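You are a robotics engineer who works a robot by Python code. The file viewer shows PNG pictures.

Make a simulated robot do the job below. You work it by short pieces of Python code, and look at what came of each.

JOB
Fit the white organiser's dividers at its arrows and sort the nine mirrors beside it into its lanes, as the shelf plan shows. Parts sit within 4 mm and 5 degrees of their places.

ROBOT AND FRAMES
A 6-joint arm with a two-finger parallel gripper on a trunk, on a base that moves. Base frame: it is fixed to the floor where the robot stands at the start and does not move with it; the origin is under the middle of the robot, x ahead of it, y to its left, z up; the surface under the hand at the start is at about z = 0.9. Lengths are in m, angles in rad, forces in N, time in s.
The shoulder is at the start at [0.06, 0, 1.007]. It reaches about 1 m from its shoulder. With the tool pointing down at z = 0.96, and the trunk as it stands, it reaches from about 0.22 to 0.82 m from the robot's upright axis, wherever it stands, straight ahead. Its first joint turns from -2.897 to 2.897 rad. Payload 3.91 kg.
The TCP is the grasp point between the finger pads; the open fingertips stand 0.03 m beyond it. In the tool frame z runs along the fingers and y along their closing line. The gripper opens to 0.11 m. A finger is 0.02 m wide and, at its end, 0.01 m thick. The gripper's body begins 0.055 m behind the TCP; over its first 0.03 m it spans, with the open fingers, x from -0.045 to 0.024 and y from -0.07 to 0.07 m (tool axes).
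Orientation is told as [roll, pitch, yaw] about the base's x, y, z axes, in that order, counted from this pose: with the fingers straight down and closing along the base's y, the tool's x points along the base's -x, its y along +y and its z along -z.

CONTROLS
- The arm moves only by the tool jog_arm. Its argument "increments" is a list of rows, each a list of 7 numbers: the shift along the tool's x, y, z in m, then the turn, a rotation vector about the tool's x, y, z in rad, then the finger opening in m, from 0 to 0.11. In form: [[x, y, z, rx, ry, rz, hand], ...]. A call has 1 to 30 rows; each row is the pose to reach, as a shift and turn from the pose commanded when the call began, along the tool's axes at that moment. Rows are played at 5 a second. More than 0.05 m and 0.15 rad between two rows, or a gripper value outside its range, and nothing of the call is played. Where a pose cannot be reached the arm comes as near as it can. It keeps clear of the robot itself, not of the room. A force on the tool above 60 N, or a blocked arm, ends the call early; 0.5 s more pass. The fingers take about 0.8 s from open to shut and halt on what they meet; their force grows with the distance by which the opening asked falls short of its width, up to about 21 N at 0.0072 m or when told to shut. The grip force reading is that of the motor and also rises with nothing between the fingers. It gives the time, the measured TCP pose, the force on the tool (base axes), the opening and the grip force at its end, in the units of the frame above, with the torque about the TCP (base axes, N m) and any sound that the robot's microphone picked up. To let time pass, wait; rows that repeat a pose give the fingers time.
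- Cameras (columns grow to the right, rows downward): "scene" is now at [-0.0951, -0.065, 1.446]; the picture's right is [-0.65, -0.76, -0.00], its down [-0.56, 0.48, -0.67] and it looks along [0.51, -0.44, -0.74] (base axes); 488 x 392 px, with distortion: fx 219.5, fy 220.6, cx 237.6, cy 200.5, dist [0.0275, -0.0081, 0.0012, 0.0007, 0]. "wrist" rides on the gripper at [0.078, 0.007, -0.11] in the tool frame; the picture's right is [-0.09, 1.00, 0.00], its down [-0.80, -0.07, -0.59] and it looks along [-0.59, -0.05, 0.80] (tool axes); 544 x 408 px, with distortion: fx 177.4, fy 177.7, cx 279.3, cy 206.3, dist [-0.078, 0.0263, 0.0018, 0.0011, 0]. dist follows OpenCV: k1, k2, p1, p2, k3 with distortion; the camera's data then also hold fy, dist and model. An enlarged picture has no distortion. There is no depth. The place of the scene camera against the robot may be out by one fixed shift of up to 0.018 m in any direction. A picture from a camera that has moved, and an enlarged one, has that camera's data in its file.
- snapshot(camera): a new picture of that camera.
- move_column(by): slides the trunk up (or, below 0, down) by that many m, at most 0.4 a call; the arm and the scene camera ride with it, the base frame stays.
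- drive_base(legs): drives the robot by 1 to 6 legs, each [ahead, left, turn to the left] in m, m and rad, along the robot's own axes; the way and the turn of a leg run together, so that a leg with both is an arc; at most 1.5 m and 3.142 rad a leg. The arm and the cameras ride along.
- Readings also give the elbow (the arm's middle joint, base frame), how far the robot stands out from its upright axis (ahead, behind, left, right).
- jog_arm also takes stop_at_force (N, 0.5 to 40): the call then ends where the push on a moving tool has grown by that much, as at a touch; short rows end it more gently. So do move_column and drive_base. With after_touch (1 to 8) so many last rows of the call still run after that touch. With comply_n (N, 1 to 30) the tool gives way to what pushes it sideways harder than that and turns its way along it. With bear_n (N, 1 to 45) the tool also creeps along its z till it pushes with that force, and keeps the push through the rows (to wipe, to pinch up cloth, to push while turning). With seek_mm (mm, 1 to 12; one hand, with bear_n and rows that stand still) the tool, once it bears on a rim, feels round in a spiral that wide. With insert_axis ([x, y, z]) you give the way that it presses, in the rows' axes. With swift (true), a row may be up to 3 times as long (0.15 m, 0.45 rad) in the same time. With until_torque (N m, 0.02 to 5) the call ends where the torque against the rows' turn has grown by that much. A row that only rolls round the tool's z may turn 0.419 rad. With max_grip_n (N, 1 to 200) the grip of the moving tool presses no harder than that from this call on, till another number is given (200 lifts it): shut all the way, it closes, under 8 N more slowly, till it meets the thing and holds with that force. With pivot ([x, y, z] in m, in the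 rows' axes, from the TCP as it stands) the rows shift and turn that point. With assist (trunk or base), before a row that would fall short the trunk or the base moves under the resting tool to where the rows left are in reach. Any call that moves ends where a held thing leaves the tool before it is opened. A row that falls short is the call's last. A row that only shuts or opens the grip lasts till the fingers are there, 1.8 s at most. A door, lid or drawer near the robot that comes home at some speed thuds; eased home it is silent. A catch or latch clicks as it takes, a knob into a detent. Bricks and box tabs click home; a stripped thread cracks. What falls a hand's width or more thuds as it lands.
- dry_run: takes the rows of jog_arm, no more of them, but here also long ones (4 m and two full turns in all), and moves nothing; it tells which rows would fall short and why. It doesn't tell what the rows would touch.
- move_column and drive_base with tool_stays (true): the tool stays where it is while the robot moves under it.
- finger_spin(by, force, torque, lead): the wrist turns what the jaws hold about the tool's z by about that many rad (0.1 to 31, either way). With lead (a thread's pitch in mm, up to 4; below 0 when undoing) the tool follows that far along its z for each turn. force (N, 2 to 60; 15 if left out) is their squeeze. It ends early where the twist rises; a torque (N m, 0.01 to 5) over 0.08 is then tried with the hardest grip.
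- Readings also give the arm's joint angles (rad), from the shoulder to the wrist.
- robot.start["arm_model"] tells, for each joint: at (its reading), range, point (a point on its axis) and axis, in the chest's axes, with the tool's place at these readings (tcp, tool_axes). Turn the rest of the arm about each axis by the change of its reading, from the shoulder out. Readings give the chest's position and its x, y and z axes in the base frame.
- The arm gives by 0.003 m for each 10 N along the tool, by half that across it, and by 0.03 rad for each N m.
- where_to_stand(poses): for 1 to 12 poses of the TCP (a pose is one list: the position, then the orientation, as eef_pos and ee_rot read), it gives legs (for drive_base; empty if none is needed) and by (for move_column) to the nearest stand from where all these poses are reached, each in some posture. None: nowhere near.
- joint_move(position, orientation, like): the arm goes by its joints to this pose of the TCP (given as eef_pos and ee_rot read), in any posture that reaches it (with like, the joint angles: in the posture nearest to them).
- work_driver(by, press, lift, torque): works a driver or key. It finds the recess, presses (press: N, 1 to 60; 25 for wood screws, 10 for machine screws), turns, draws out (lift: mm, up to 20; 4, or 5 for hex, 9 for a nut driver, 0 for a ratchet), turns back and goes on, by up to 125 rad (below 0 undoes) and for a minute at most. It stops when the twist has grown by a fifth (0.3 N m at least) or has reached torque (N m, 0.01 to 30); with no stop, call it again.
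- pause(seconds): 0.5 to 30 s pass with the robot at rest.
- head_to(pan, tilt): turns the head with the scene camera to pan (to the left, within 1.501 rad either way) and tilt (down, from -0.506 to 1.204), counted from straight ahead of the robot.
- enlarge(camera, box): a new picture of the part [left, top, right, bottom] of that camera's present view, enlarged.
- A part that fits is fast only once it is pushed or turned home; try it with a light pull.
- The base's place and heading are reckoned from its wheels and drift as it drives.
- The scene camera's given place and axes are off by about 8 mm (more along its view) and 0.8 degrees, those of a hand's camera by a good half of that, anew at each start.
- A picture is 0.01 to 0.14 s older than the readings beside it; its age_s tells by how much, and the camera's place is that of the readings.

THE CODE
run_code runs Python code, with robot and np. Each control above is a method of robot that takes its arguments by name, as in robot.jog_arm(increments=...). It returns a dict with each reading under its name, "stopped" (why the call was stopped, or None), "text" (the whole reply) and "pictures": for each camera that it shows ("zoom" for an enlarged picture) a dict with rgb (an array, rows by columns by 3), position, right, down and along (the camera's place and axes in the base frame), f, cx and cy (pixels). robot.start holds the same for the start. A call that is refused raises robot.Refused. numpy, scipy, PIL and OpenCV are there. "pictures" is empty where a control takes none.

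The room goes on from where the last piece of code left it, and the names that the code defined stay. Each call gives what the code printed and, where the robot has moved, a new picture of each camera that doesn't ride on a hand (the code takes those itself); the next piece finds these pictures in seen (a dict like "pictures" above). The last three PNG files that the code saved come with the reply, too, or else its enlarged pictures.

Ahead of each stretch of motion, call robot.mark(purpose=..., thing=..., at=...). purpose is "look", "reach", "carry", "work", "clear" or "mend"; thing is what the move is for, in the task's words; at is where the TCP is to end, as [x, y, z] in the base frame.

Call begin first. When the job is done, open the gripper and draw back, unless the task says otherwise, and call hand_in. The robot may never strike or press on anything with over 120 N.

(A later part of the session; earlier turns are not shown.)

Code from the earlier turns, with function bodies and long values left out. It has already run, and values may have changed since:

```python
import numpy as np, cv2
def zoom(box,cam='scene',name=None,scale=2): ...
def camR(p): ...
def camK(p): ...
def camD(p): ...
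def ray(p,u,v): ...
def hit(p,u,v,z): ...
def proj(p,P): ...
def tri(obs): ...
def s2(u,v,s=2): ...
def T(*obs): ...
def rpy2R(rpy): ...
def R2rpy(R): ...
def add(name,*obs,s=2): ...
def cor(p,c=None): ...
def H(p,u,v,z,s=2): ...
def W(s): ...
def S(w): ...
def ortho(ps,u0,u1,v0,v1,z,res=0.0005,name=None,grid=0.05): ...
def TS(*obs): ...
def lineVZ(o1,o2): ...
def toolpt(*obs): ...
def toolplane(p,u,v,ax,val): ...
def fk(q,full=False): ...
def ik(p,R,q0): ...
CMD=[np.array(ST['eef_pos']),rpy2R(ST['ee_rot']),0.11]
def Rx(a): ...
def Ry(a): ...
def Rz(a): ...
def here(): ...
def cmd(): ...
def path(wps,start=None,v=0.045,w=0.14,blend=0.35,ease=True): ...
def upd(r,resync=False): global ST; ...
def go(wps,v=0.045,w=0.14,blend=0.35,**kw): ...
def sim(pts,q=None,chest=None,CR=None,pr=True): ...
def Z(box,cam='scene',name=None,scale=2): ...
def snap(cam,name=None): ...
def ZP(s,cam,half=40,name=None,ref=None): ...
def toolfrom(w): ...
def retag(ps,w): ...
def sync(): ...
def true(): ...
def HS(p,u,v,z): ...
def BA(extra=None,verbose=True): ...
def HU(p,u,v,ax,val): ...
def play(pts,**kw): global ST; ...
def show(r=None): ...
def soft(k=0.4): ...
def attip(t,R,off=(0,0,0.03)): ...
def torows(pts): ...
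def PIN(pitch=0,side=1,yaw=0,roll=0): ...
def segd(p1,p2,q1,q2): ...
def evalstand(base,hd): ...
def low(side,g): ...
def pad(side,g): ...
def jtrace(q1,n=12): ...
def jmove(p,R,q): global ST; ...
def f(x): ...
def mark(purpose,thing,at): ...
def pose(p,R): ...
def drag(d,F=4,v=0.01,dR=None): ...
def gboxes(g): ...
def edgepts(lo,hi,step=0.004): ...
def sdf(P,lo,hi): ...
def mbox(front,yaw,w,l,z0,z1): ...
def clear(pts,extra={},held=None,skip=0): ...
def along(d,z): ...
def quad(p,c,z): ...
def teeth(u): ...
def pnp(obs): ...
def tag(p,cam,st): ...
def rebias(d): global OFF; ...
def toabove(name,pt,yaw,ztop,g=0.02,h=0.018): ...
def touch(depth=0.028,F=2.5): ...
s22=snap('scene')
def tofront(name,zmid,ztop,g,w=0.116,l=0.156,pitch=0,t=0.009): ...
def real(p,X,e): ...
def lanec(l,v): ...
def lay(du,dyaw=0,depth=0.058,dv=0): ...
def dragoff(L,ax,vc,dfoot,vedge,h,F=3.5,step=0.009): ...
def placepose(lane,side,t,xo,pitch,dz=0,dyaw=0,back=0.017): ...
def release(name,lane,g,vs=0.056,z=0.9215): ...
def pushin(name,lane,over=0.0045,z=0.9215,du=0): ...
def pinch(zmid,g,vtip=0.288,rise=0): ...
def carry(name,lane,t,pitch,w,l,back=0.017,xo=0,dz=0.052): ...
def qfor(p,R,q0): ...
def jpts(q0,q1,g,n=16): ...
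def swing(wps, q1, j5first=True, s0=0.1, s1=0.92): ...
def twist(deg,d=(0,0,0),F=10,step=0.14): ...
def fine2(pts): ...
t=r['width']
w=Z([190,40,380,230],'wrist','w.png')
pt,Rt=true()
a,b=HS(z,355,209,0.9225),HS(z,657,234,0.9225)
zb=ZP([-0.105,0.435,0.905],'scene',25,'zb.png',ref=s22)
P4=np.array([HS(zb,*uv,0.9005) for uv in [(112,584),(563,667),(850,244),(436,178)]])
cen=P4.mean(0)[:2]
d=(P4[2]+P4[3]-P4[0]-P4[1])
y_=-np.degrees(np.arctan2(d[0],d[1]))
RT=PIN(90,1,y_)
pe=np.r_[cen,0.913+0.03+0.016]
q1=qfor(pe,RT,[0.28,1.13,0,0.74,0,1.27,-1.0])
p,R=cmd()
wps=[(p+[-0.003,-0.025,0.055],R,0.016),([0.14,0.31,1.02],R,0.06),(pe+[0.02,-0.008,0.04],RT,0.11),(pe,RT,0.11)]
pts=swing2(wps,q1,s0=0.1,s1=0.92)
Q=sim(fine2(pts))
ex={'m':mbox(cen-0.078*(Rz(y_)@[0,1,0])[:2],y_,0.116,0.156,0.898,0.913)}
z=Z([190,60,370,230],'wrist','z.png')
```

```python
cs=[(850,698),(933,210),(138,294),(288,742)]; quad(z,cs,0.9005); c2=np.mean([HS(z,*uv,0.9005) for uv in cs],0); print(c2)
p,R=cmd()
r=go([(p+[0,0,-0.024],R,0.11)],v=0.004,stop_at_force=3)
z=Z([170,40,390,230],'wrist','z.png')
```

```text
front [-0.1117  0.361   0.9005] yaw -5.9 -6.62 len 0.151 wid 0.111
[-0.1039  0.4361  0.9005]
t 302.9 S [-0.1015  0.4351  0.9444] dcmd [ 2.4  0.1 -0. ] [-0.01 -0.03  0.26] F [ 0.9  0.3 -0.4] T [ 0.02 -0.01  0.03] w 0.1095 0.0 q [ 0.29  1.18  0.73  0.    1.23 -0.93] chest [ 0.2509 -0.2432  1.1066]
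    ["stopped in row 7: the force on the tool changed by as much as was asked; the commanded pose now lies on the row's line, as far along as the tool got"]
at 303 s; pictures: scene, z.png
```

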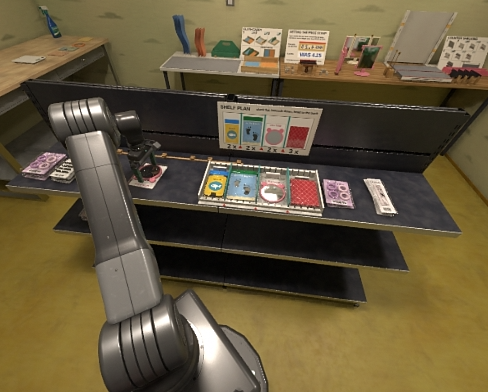

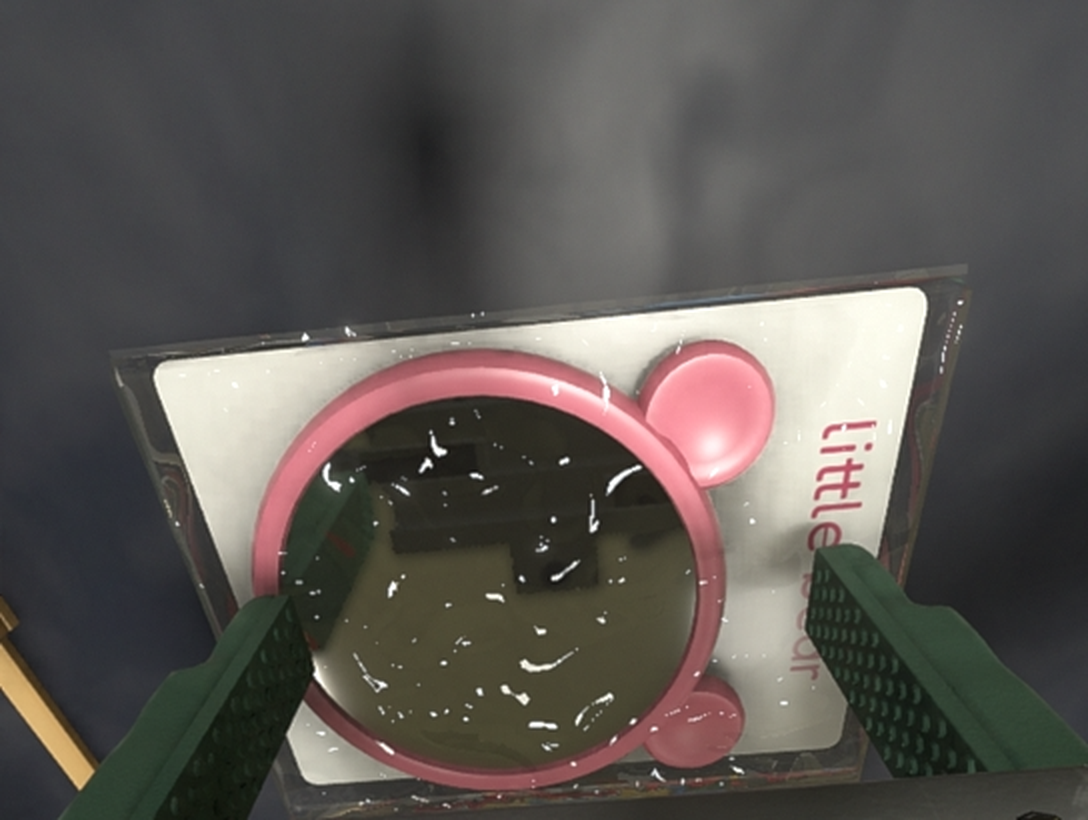

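```python
p,R=cmd(); R0t=R.copy()
mark('work','turn the second bear mirror round on the shelf',p)
pts=[(p,R,0.11)]+twist(-45)
r=play(pts,bear_n=10); CMD[0][2]=true()[0][2]
z=Z([170,40,390,230],'wrist','z.png'); z2=ZP([-0.104,0.43,0.92],'scene',45,'z2.png',ref=s22)
```

```text
n 7 min [ 0.28  1.19  0.7   0.    1.25 -0.86  0.  ] max [ 0.28  1.19  0.7   0.    1.25 -0.14  0.  ] step [0.   0.   0.   0.   0.   0.13 0.  ]
t 304.9 S [-0.1026  0.4362  0.9444] dcmd [1.3 1.3 0. ] [ 0.17 -0.01  0.44] F [ 1.3  1.8 10. ] T [-0.09 -0.04  0.2 ] w 0.109 0.0 q [ 0.28  1.18  0.73  0.    1.23 -0.14] chest [ 0.252  -0.2425  1.1059]
at 305 s; pictures: scene, z.png, z2.png
```

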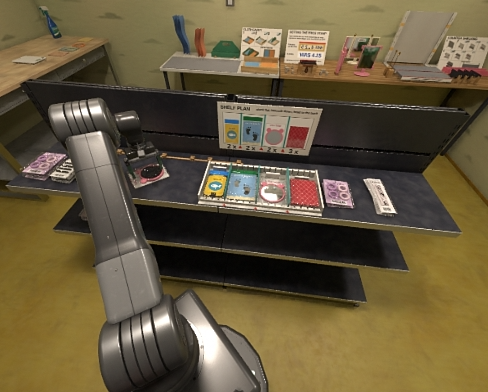

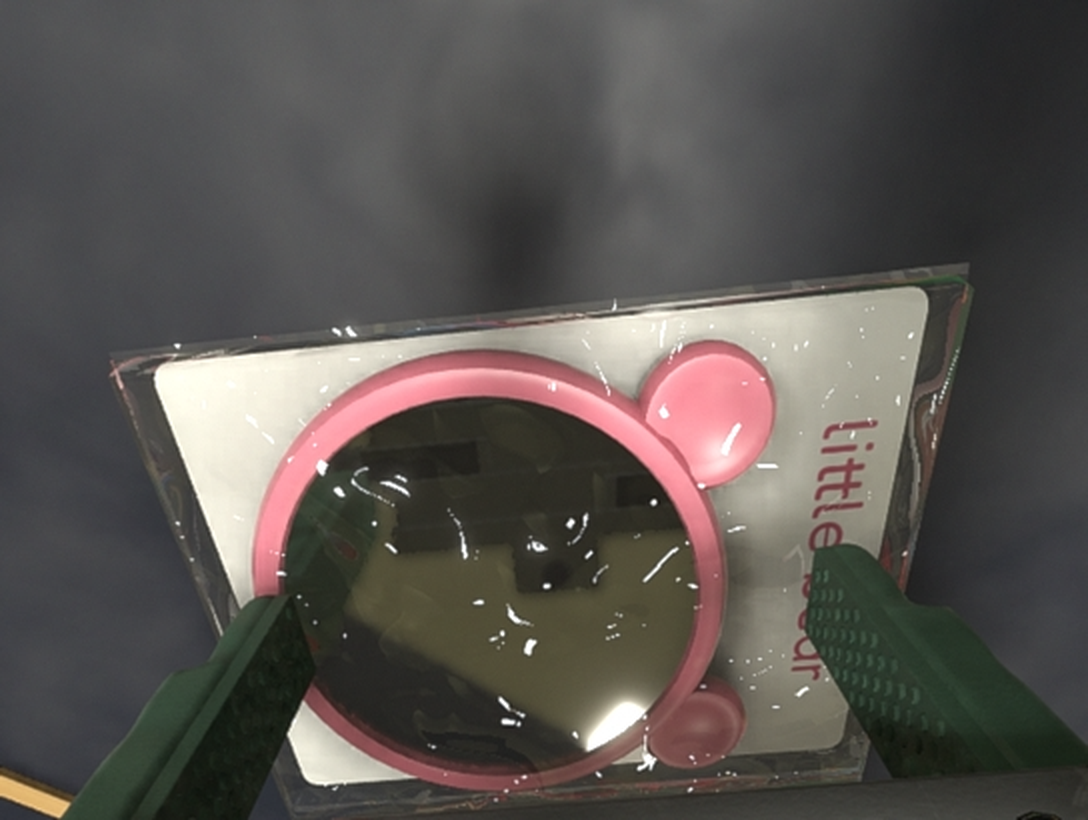

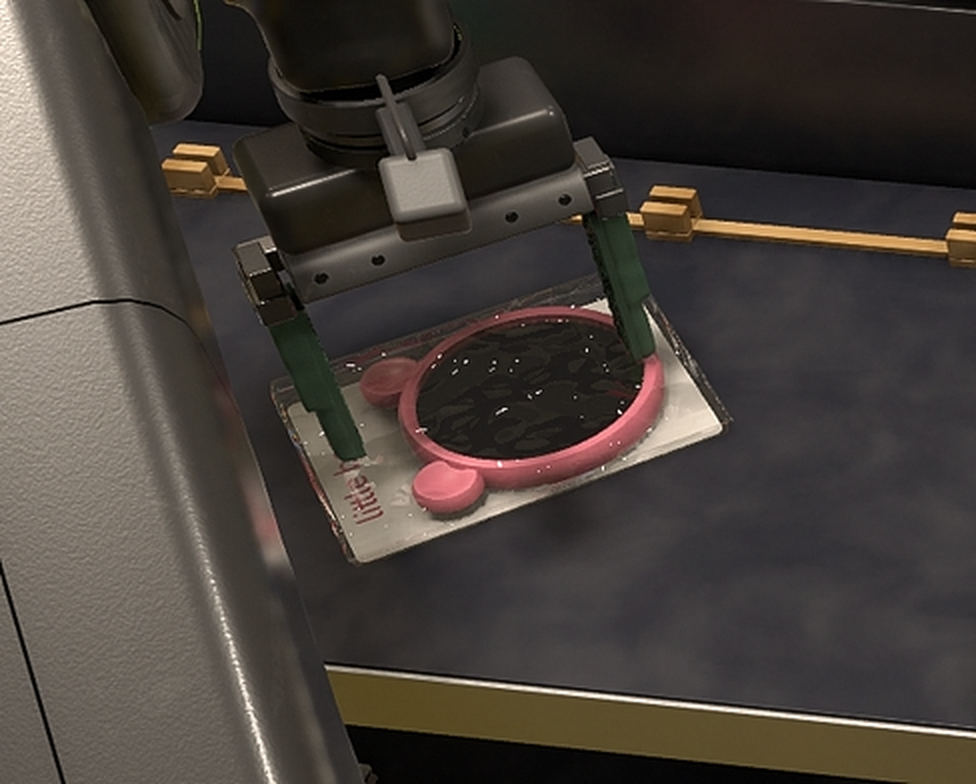

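```python
p,R=cmd(); Re=PIN(90,-1,0.2); pe=np.array([-0.1039,0.3355,p[2]])
mark('work','turn the second bear mirror and slide it over the shelf edge',pe)
pts=path([(p+[0,-0.06,0],Re,0.11),(pe,Re,0.11)],v=0.011,w=0.14)
Q=sim(pts); assert Q[-1,5]>1.8
r=play(pts,bear_n=8); CMD[0][2]=true()[0][2]
z=Z([170,40,390,230],'wrist','z.png'); z2=ZP([-0.104,0.35,0.92],'scene',45,'z2.png',ref=s22)
```

```text
n 21 min [ 0.2   1.    0.71  0.    1.03 -0.06  0.  ] max [0.28 1.19 1.11 0.   1.24 2.2  0.  ] step [0.01 0.02 0.04 0.   0.02 0.14 0.  ]
t 309.6 S [-0.1039  0.337   0.9446] dcmd [0.  1.5 0.2] [-0.15 -0.    0.1 ] F [0.4 2.2 8.1] T [ 0.02 -0.05  0.06] w 0.1086 0.0 q [0.2  1.   1.13 0.   1.02 2.19] chest [ 0.2519 -0.2426  1.1059]
at 310 s; pictures: scene, z.png, z2.png
```

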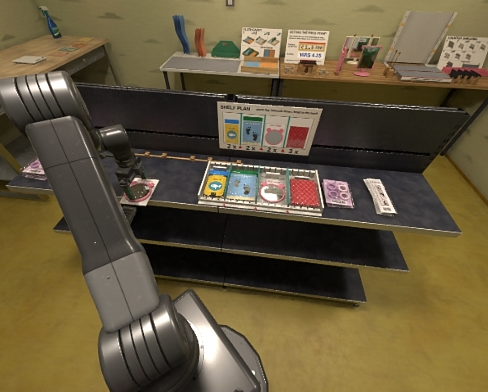

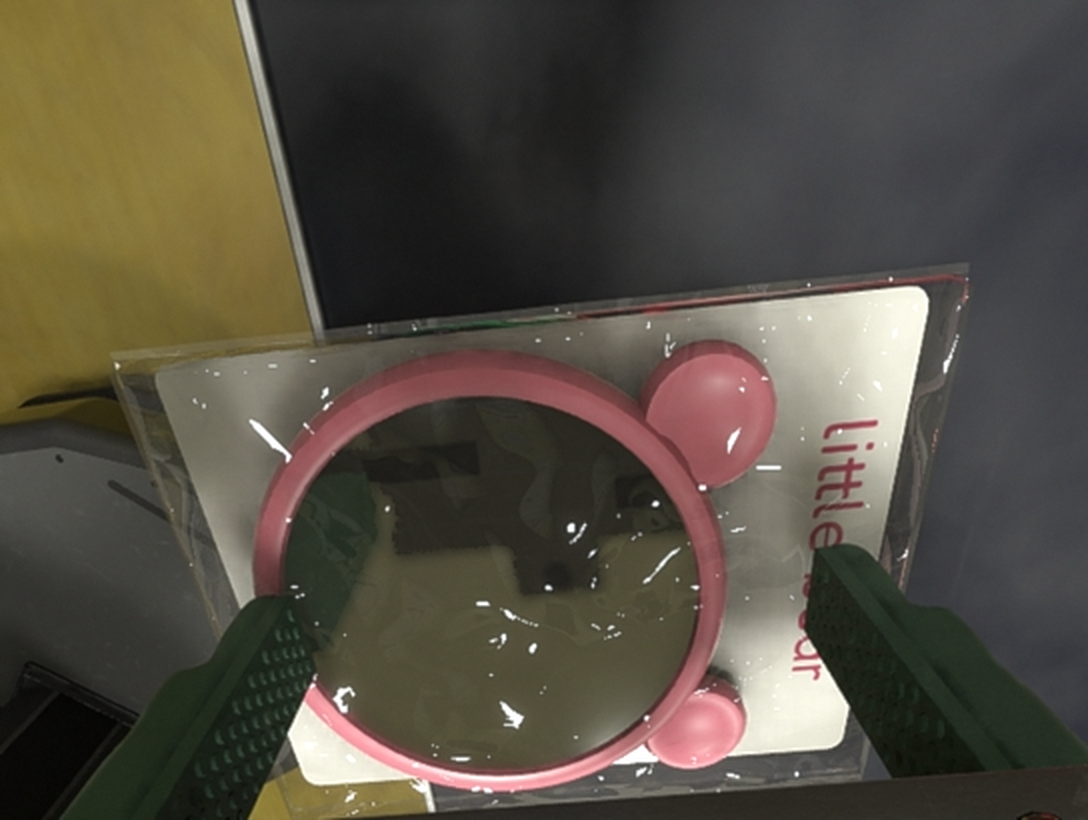

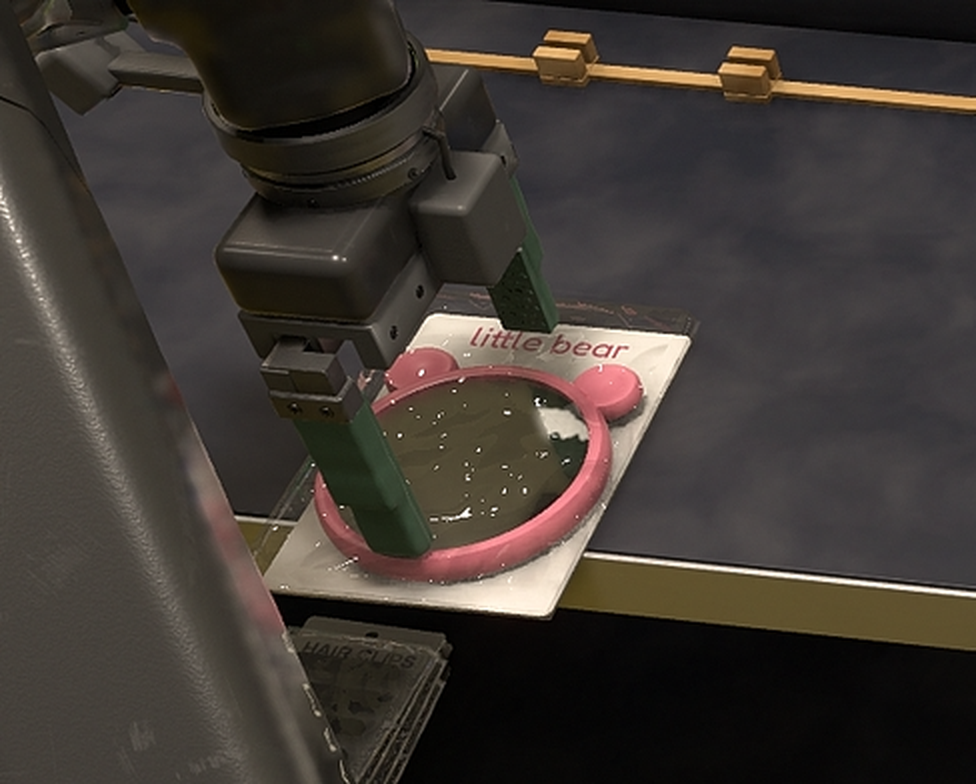

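```python
f_,yw=quad(z,[(152,366),(304,787),(843,746),(931,283)],0.9005)
quad(z2,[(260,590),(551,616),(691,336),(430,312)],0.9005)
side=-1; yaw=float(np.clip(yw,-1,1)); ax=Rz(yaw)@np.array([0,1.,0]); fc=f_[:2].copy()
g=0.028; zmid=0.907; RH=PIN(0,side,yaw); pe=attip(along(-0.018,zmid),RH)
q1=qfor(pe,RH,[-0.1,1.25,0,1.7,0.9,-1.45,1.4]); print(q1)
p,R=cmd()
wps=[(p+[0,-0.003,0.04],R,0.10),([p[0],fc[1]-0.015,0.982],R,0.035),(pe+[0,-0.008,0.03],RH,g),(pe,RH,g)]
pts=[(p+[0,0,0.008],R,0.11)]+swing2(wps,q1,s0=0.14,s1=0.9)
Q=sim(fine2(pts))
lag=[(a[0],a[1],pts[max(0,i-2)][2]) for i,a in enumerate(pts)]
c_=clear(lag,{'m':mbox(fc,yaw,0.117,0.155,0.898,0.914)},skip=1)
assert c_>0.006 and np.abs(np.diff(Q,axis=0)).max()<0.2
mark('reach','second bear mirror',attip(along(0.025,zmid),RH))
r=play(pts)
z=Z([220,110,340,210],'wrist','z.png'); z2=ZP([-0.104,0.31,0.91],'scene',40,'z2.png',ref=s22)
```

```text
front [-0.1022  0.2615  0.9005] yaw 0.42 -0.18 len 0.1507 wid 0.1104
front [-0.1016  0.2612  0.9005] yaw 0.64 0.36 len 0.1505 wid 0.1088
[-0.2317  1.265   0.      1.6604  1.062  -1.4648  1.3831]
n 34 min [-0.23  0.74  1.11 -0.   -1.46  1.38  0.  ] max [0.2  1.27 1.91 1.06 1.04 2.2  0.  ] step [0.03 0.04 0.06 0.09 0.11 0.07 0.  ]
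clear {'m': (np.float64(14.3), 1)}
t 314.2 S [-0.1005  0.2138  0.9024] dcmd [ 1.4  0.2 -4.6] [-0.14  0.16 -0.17] F [ 0.  -0.4 -0.4] T [ 0.01 -0.01  0.01] w 0.0293 0.1 q [-0.23  1.28  1.66  1.06 -1.47  1.4 ] chest [ 0.2507 -0.2429  1.1076]
at 314 s; pictures: scene, z.png, z2.png
```

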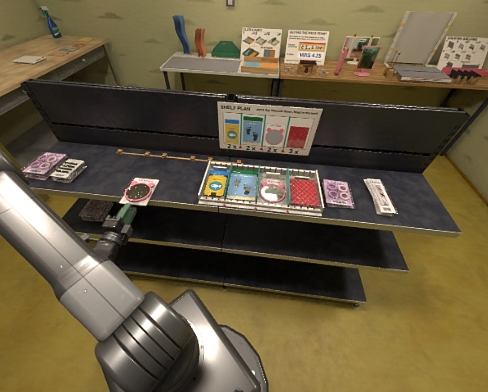

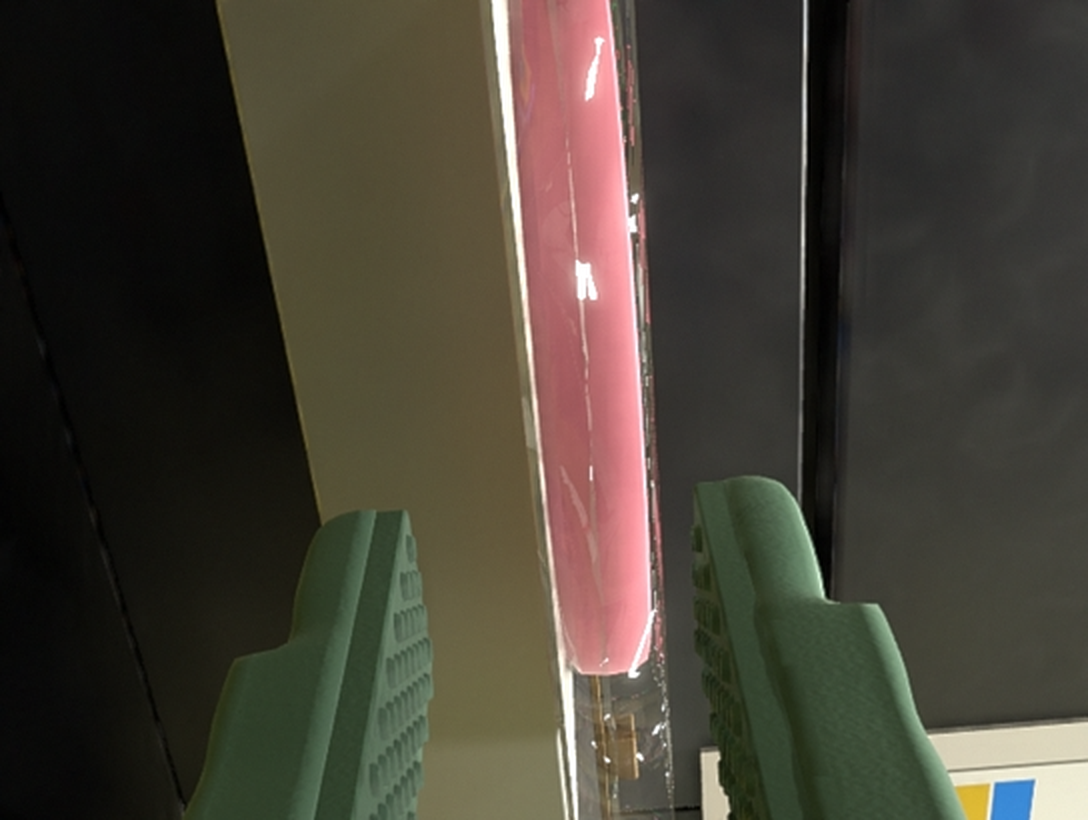

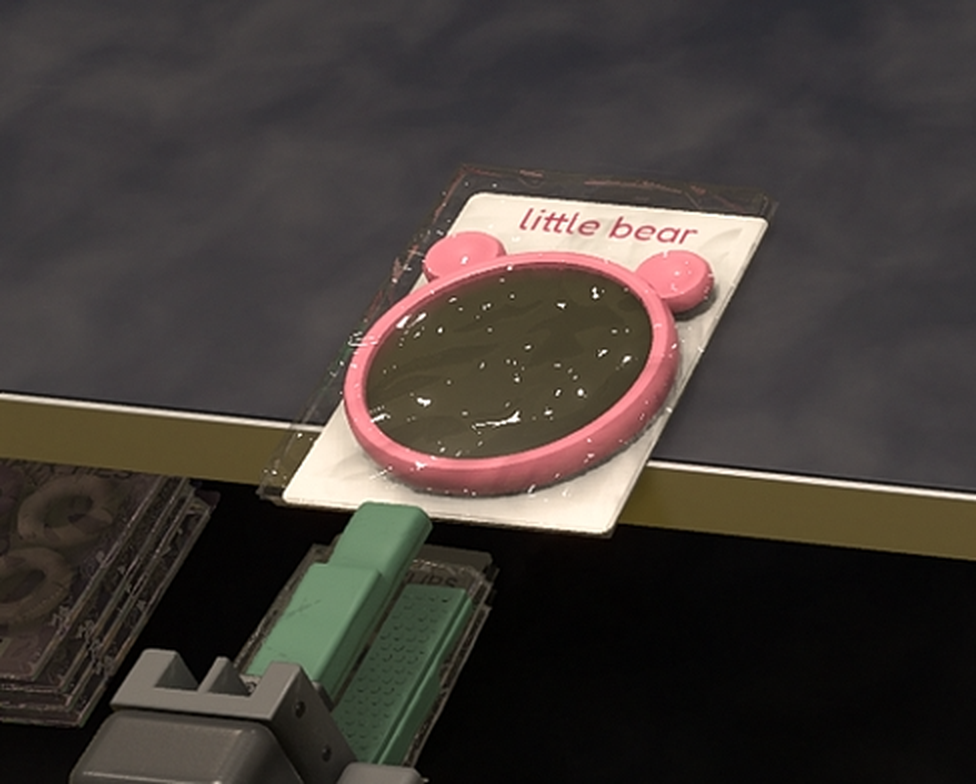

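```python
pt,Rt=true(); print([ (pt+Rt@toolplane(z,*uv,2,fc[1]-pt[1])) for uv in ((530,480),(662,480))])
soft(0.75)
r=go([(attip(along(-0.006,zmid),RH),RH,g),(attip(along(0.025,zmid),RH),RH,g)],v=0.012,stop_at_force=3); assert not r['stopped']
z0=Z([220,110,340,210],'wrist','z0.png')
assert abs(true()[0][2]-0.907)<0.002
p,R=cmd(); r=play([(p,R,0.0)]); t=r['width']; assert 0.008<t<0.02
r=carry('second bear mirror',3,t,0.5,0.116,0.155,back=0.026,dz=0.046)
z=ZP([0.445,0.39,0.96],'scene',40,'z.png',ref=s22); w=Z([190,40,380,230],'wrist','w.png')
```

```text
[array([-0.1048,  0.2615,  0.8995]), array([-0.1032,  0.2616,  0.9153])]
t 316.4 S [-0.1019  0.2564  0.905 ] dcmd [ 0.2 -0.1 -2. ] [-0.23  0.13 -0.03] F [ 0.  -0.7  0.3] T [0.01 0.   0.03] w 0.0293 0.0 q [-0.14  1.27  1.6   0.98 -1.42  1.35] chest [ 0.2507 -0.2427  1.1076]
Traceback (most recent call last):
  File "code132", line 5, in <module>
    assert abs(true()[0][2]-0.907)<0.002
           ^^^^^^^^^^^^^^^^^^^^^^^^^^^^^
AssertionError
at 316 s; pictures: scene, z0.png
```

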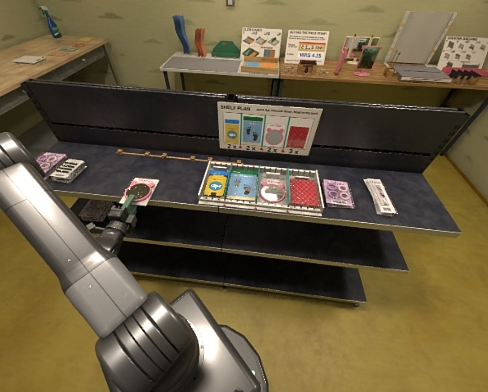

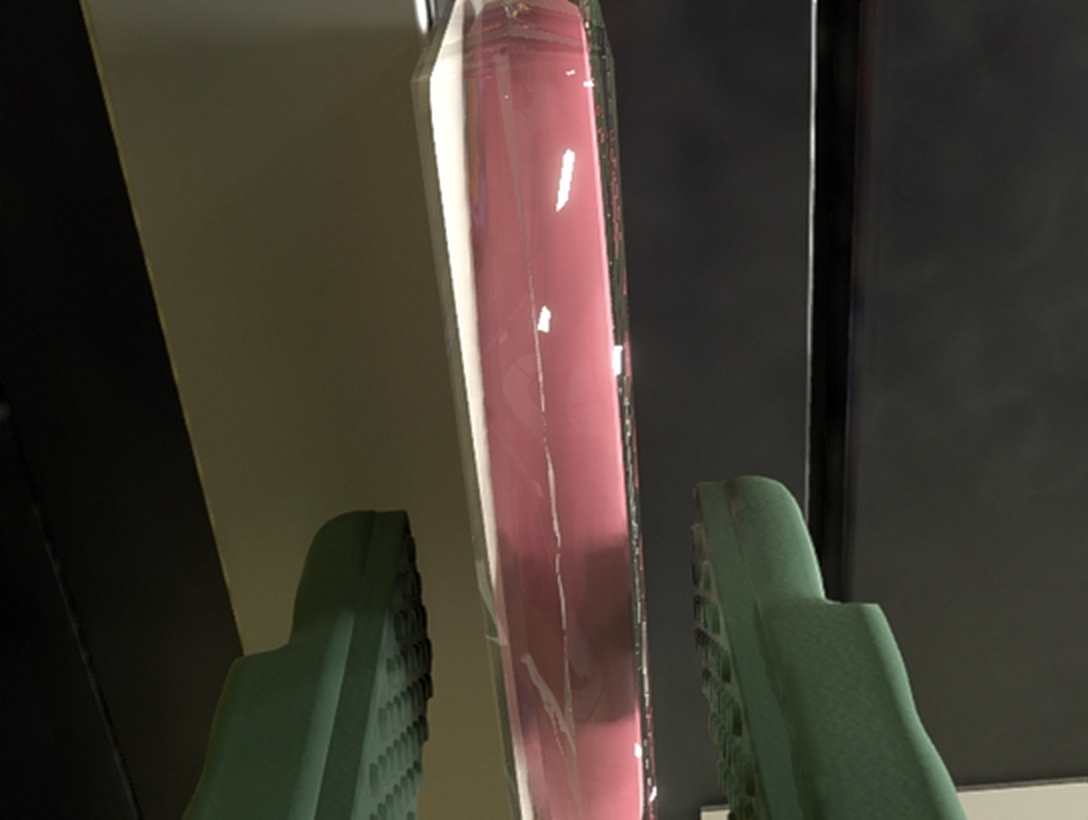

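```python
p,R=cmd(); r=play([(p+[0,0,0.001],R,0.0)]); t=r['width']; assert 0.008<t<0.02
soft(0.5)
r=carry('second bear mirror',3,t,0.5,0.116,0.155,back=0.026,dz=0.047)
z=ZP([0.445,0.39,0.96],'scene',40,'z.png',ref=s22); w=Z([190,40,380,230],'wrist','w.png')
```

```text
t 317.0 S [-0.1035  0.2571  0.9058] dcmd [-1.3  0.5 -2.2] [-0.16  0.05 -0.08] F [0.3 0.4 1.1] T [-0.02 -0.02  0.01] w 0.0145 20.6 q [-0.15  1.27  1.6   0.99 -1.41  1.34] chest [ 0.2508 -0.2428  1.1076]
n 17 min [-0.14  1.02  1.6  -0.57 -1.7   1.26  0.  ] max [ 1.41  1.24  2.19  0.99 -1.35  1.6   0.  ] step [0.17 0.11 0.09 0.17 0.06 0.09 0.  ]
clear {'d1': (np.float64(11.3), 16), 'd2': (np.float64(11.2), 16)}
t 321.3 S [0.4454 0.2653 0.9714] dcmd [ 0.1  2.1 -1.4] [0.09 0.11 0.11] F [-0.1 -0.3 -0.6] T [-0.07 -0.02 -0.01] w 0.0144 21.1 q [ 1.42  1.13  2.03 -0.58 -1.58  1.56] chest [ 0.2539 -0.243   1.1068]
at 321 s; pictures: scene, z.png, w.png
```

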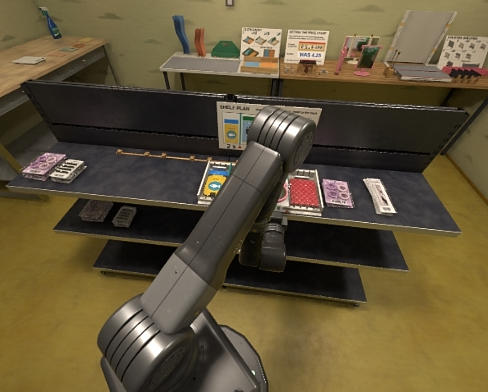

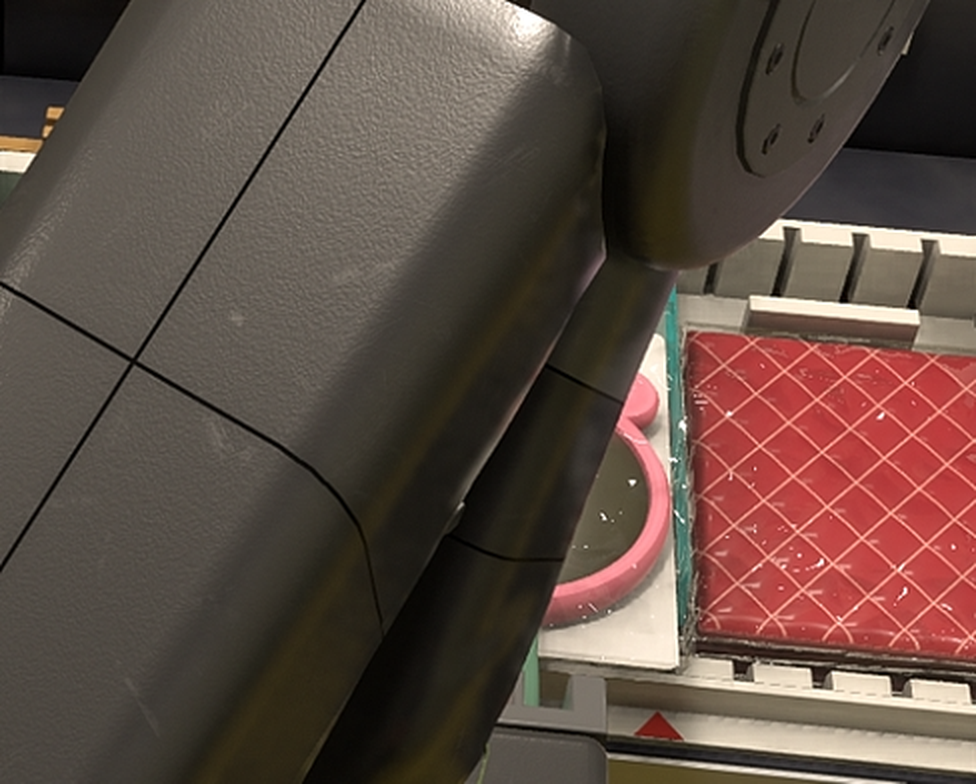

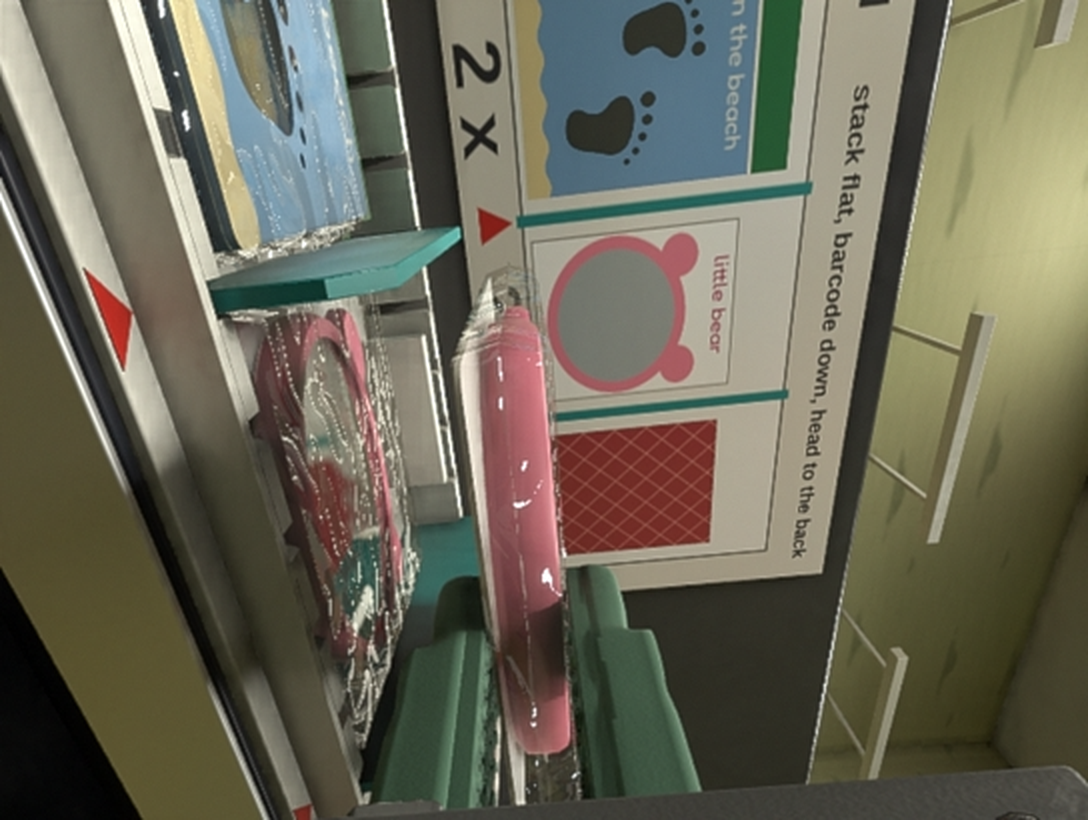

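```python
for zz in (0.964,0.967):
    print('FR',HS(z,678,667,zz),'BR',HS(z,664.5,335,zz-0.0015))
print('d2',HS(z,671,290,.9518),HS(z,682,570,.9518),'arrow',HS(z,658,712,.904),'lane',lanec(3,0.27),lanec(3,0.42))
pt,Rt=true()
z3=ZP([0.50,0.35,0.96],'scene',22,'z3.png',ref=s22); w2=Z([235,75,305,130],'wrist','w2.png')
```

```text
FR [0.502  0.2729 0.964 ] BR [0.5044 0.423  0.9625]
FR [0.5013 0.2702 0.967 ] BR [0.5037 0.4196 0.9655]
d2 [0.5101 0.459  0.9518] [0.5078 0.3248 0.9518] arrow [0.5083 0.306  0.904 ] lane 0.445131 0.446361
at 321 s; pictures: z3.png, w2.png
```

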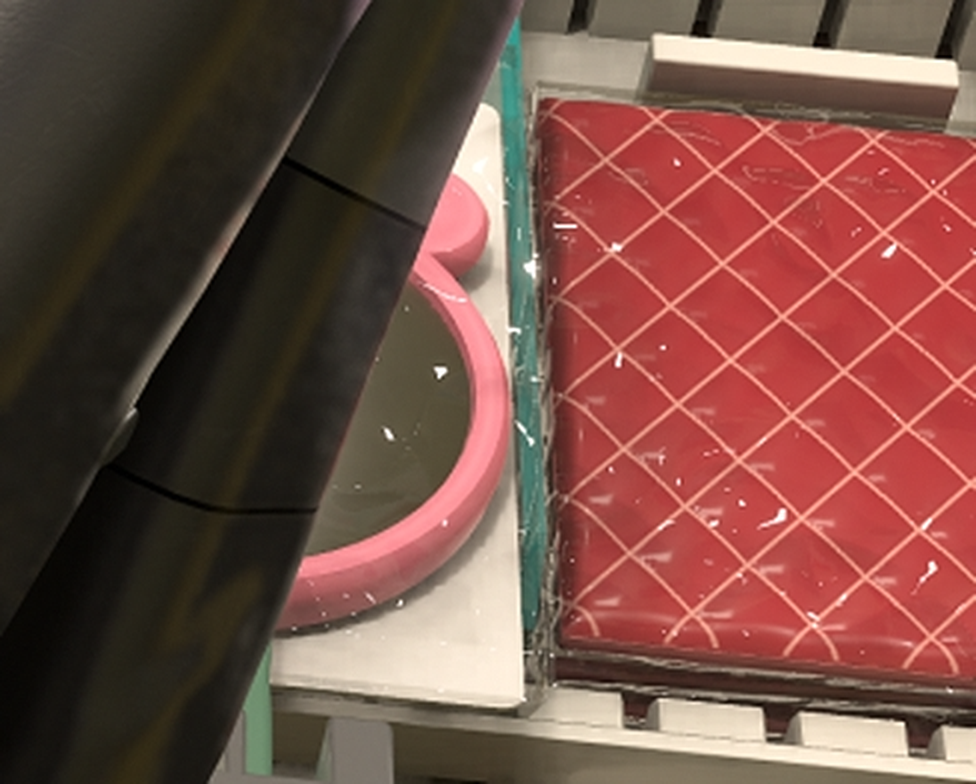

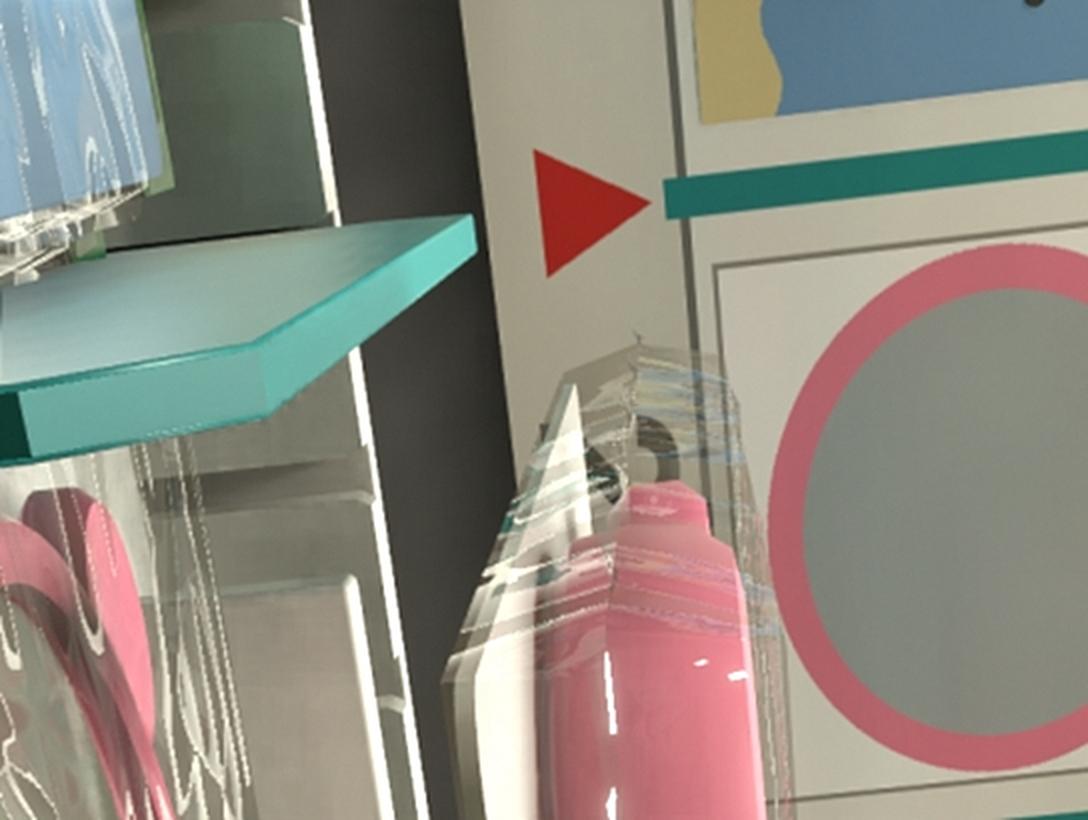

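```python
print('card L',pt+Rt@toolplane(w2,476,672,2,0.006),pt+Rt@toolplane(w2,574,383,2,0.153))
print('d1 inner',pt+Rt@toolplane(w2,268,415,2,0.325-pt[1]),pt+Rt@toolplane(w2,477,255,2,0.51-pt[1]))
tip=lay(-0.0014,0.2,depth=0.054,dv=-0.002)
z=ZP([0.445,0.39,0.93],'scene',40,'z.png',ref=s22); w=Z([190,40,380,230],'wrist','w.png')
```

```text
card L [0.3905 0.2716 0.9654] [0.3931 0.4186 0.9639]
d1 inner [0.3847 0.3252 0.9498] [0.3867 0.5102 0.9493]
t 324.3 S [0.4441 0.263  0.9245] dcmd [ 0.2  1.8 -0. ] [ 0.35  0.1  -0.07] F [-0.5 -1.   0.4] T [-0.02  0.01  0.01] w 0.0144 20.7 q [ 1.42  1.26  1.98 -0.59 -1.66  1.51] chest [ 0.254  -0.243   1.1067]
    ["stopped in row 9: the force on the tool changed by as much as was asked; the commanded pose now lies on the row's line, as far along as the tool got"]
pad tip [0.4442 0.293  0.9172]
at 324 s; pictures: scene, z.png, w.png
```

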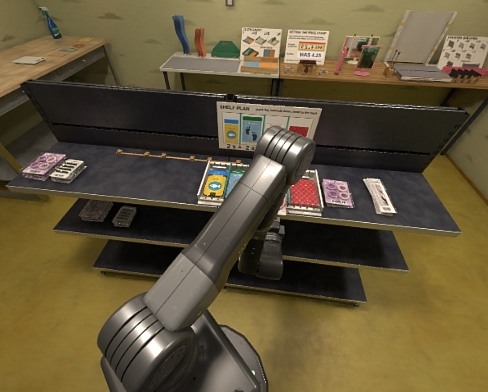

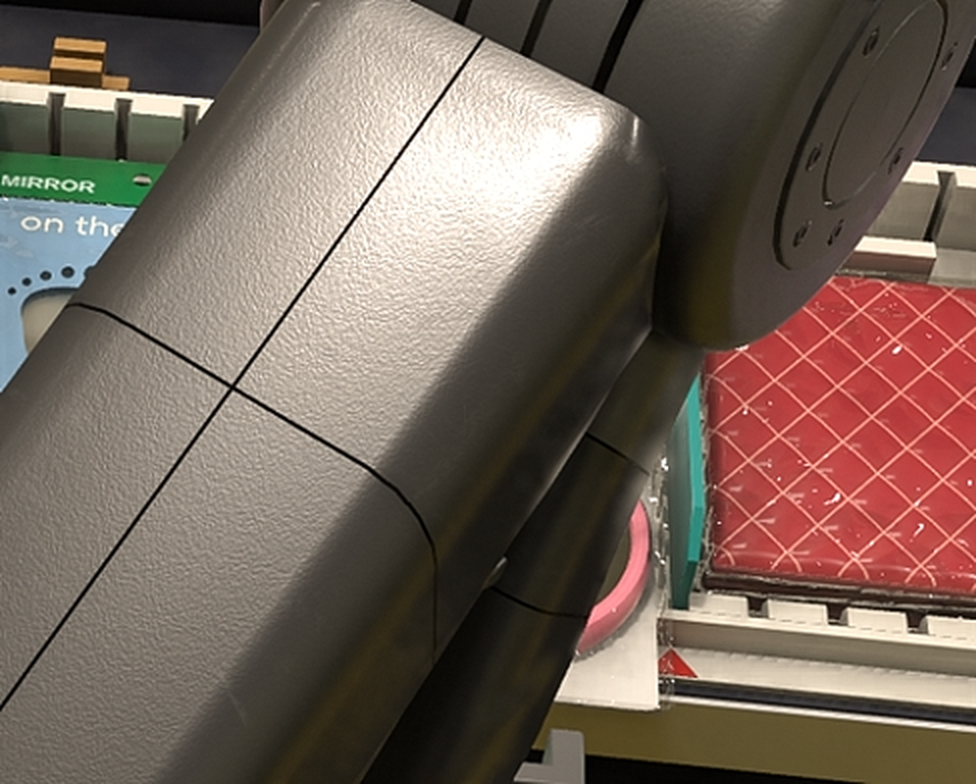

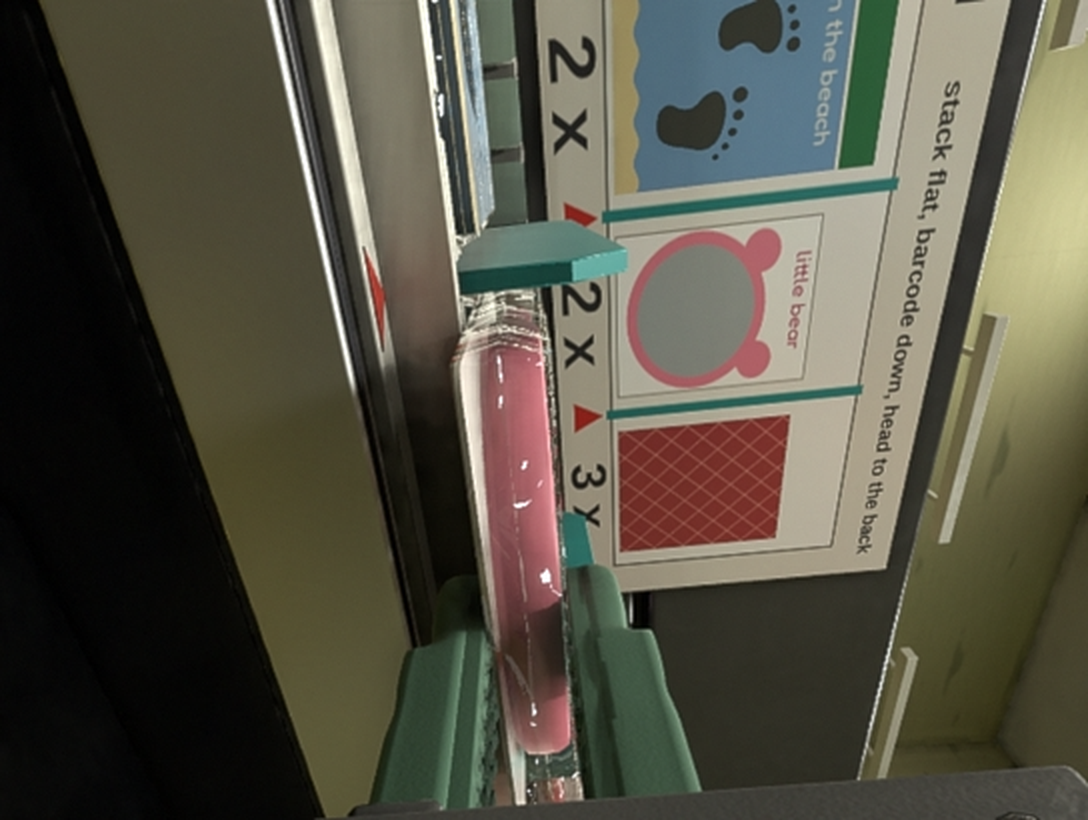

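```python
soft(0.7)
r=release('second bear mirror',3,0.021,vs=0.063,z=0.922)
w0=Z([190,40,380,230],'wrist','w0.png')
r=pushin('second bear mirror',3,over=0.0042,z=0.922,du=0.0005)
z=ZP([0.445,0.39,0.93],'scene',40,'z.png',ref=s22); w=Z([190,40,380,230],'wrist','w.png')
```

```text
t 325.1 S [0.443  0.263  0.9247] dcmd [-1.   0.5  0.2] [-0.38 -0.13  0.  ] F [ 0.  -0.2  0.5] T [0.01 0.03 0.02] w 0.0204 0.0 q [ 1.42  1.26  1.98 -0.59 -1.65  1.51] chest [ 0.2539 -0.243   1.1068]
t 326.6 S [0.4451 0.2271 0.9437] dcmd [1.1 0.9 0.6] [-0.36 -0.09 -0.01] F [-0.1  0.1  0.1] T [-0.03  0.03  0.01] w 0.0204 0.1 q [ 1.49  1.22  2.08 -0.66 -1.69  1.47] chest [ 0.254  -0.2431  1.1068]
t 329.8 S [0.4439 0.2939 0.9434] dcmd [-1.1  0.5  0.3] [-0.34 -0.1  -0.04] F [-1.1 -0.5  0. ] T [0.02 0.01 0.02] w 0.0204 0.1 q [ 1.37  1.2   1.93 -0.54 -1.56  1.57] chest [ 0.2539 -0.243   1.1068]
low corner [0.4441 0.3237 0.9224] teeth 0.31916325
at 330 s; pictures: scene, w0.png, z.png, w.png
```

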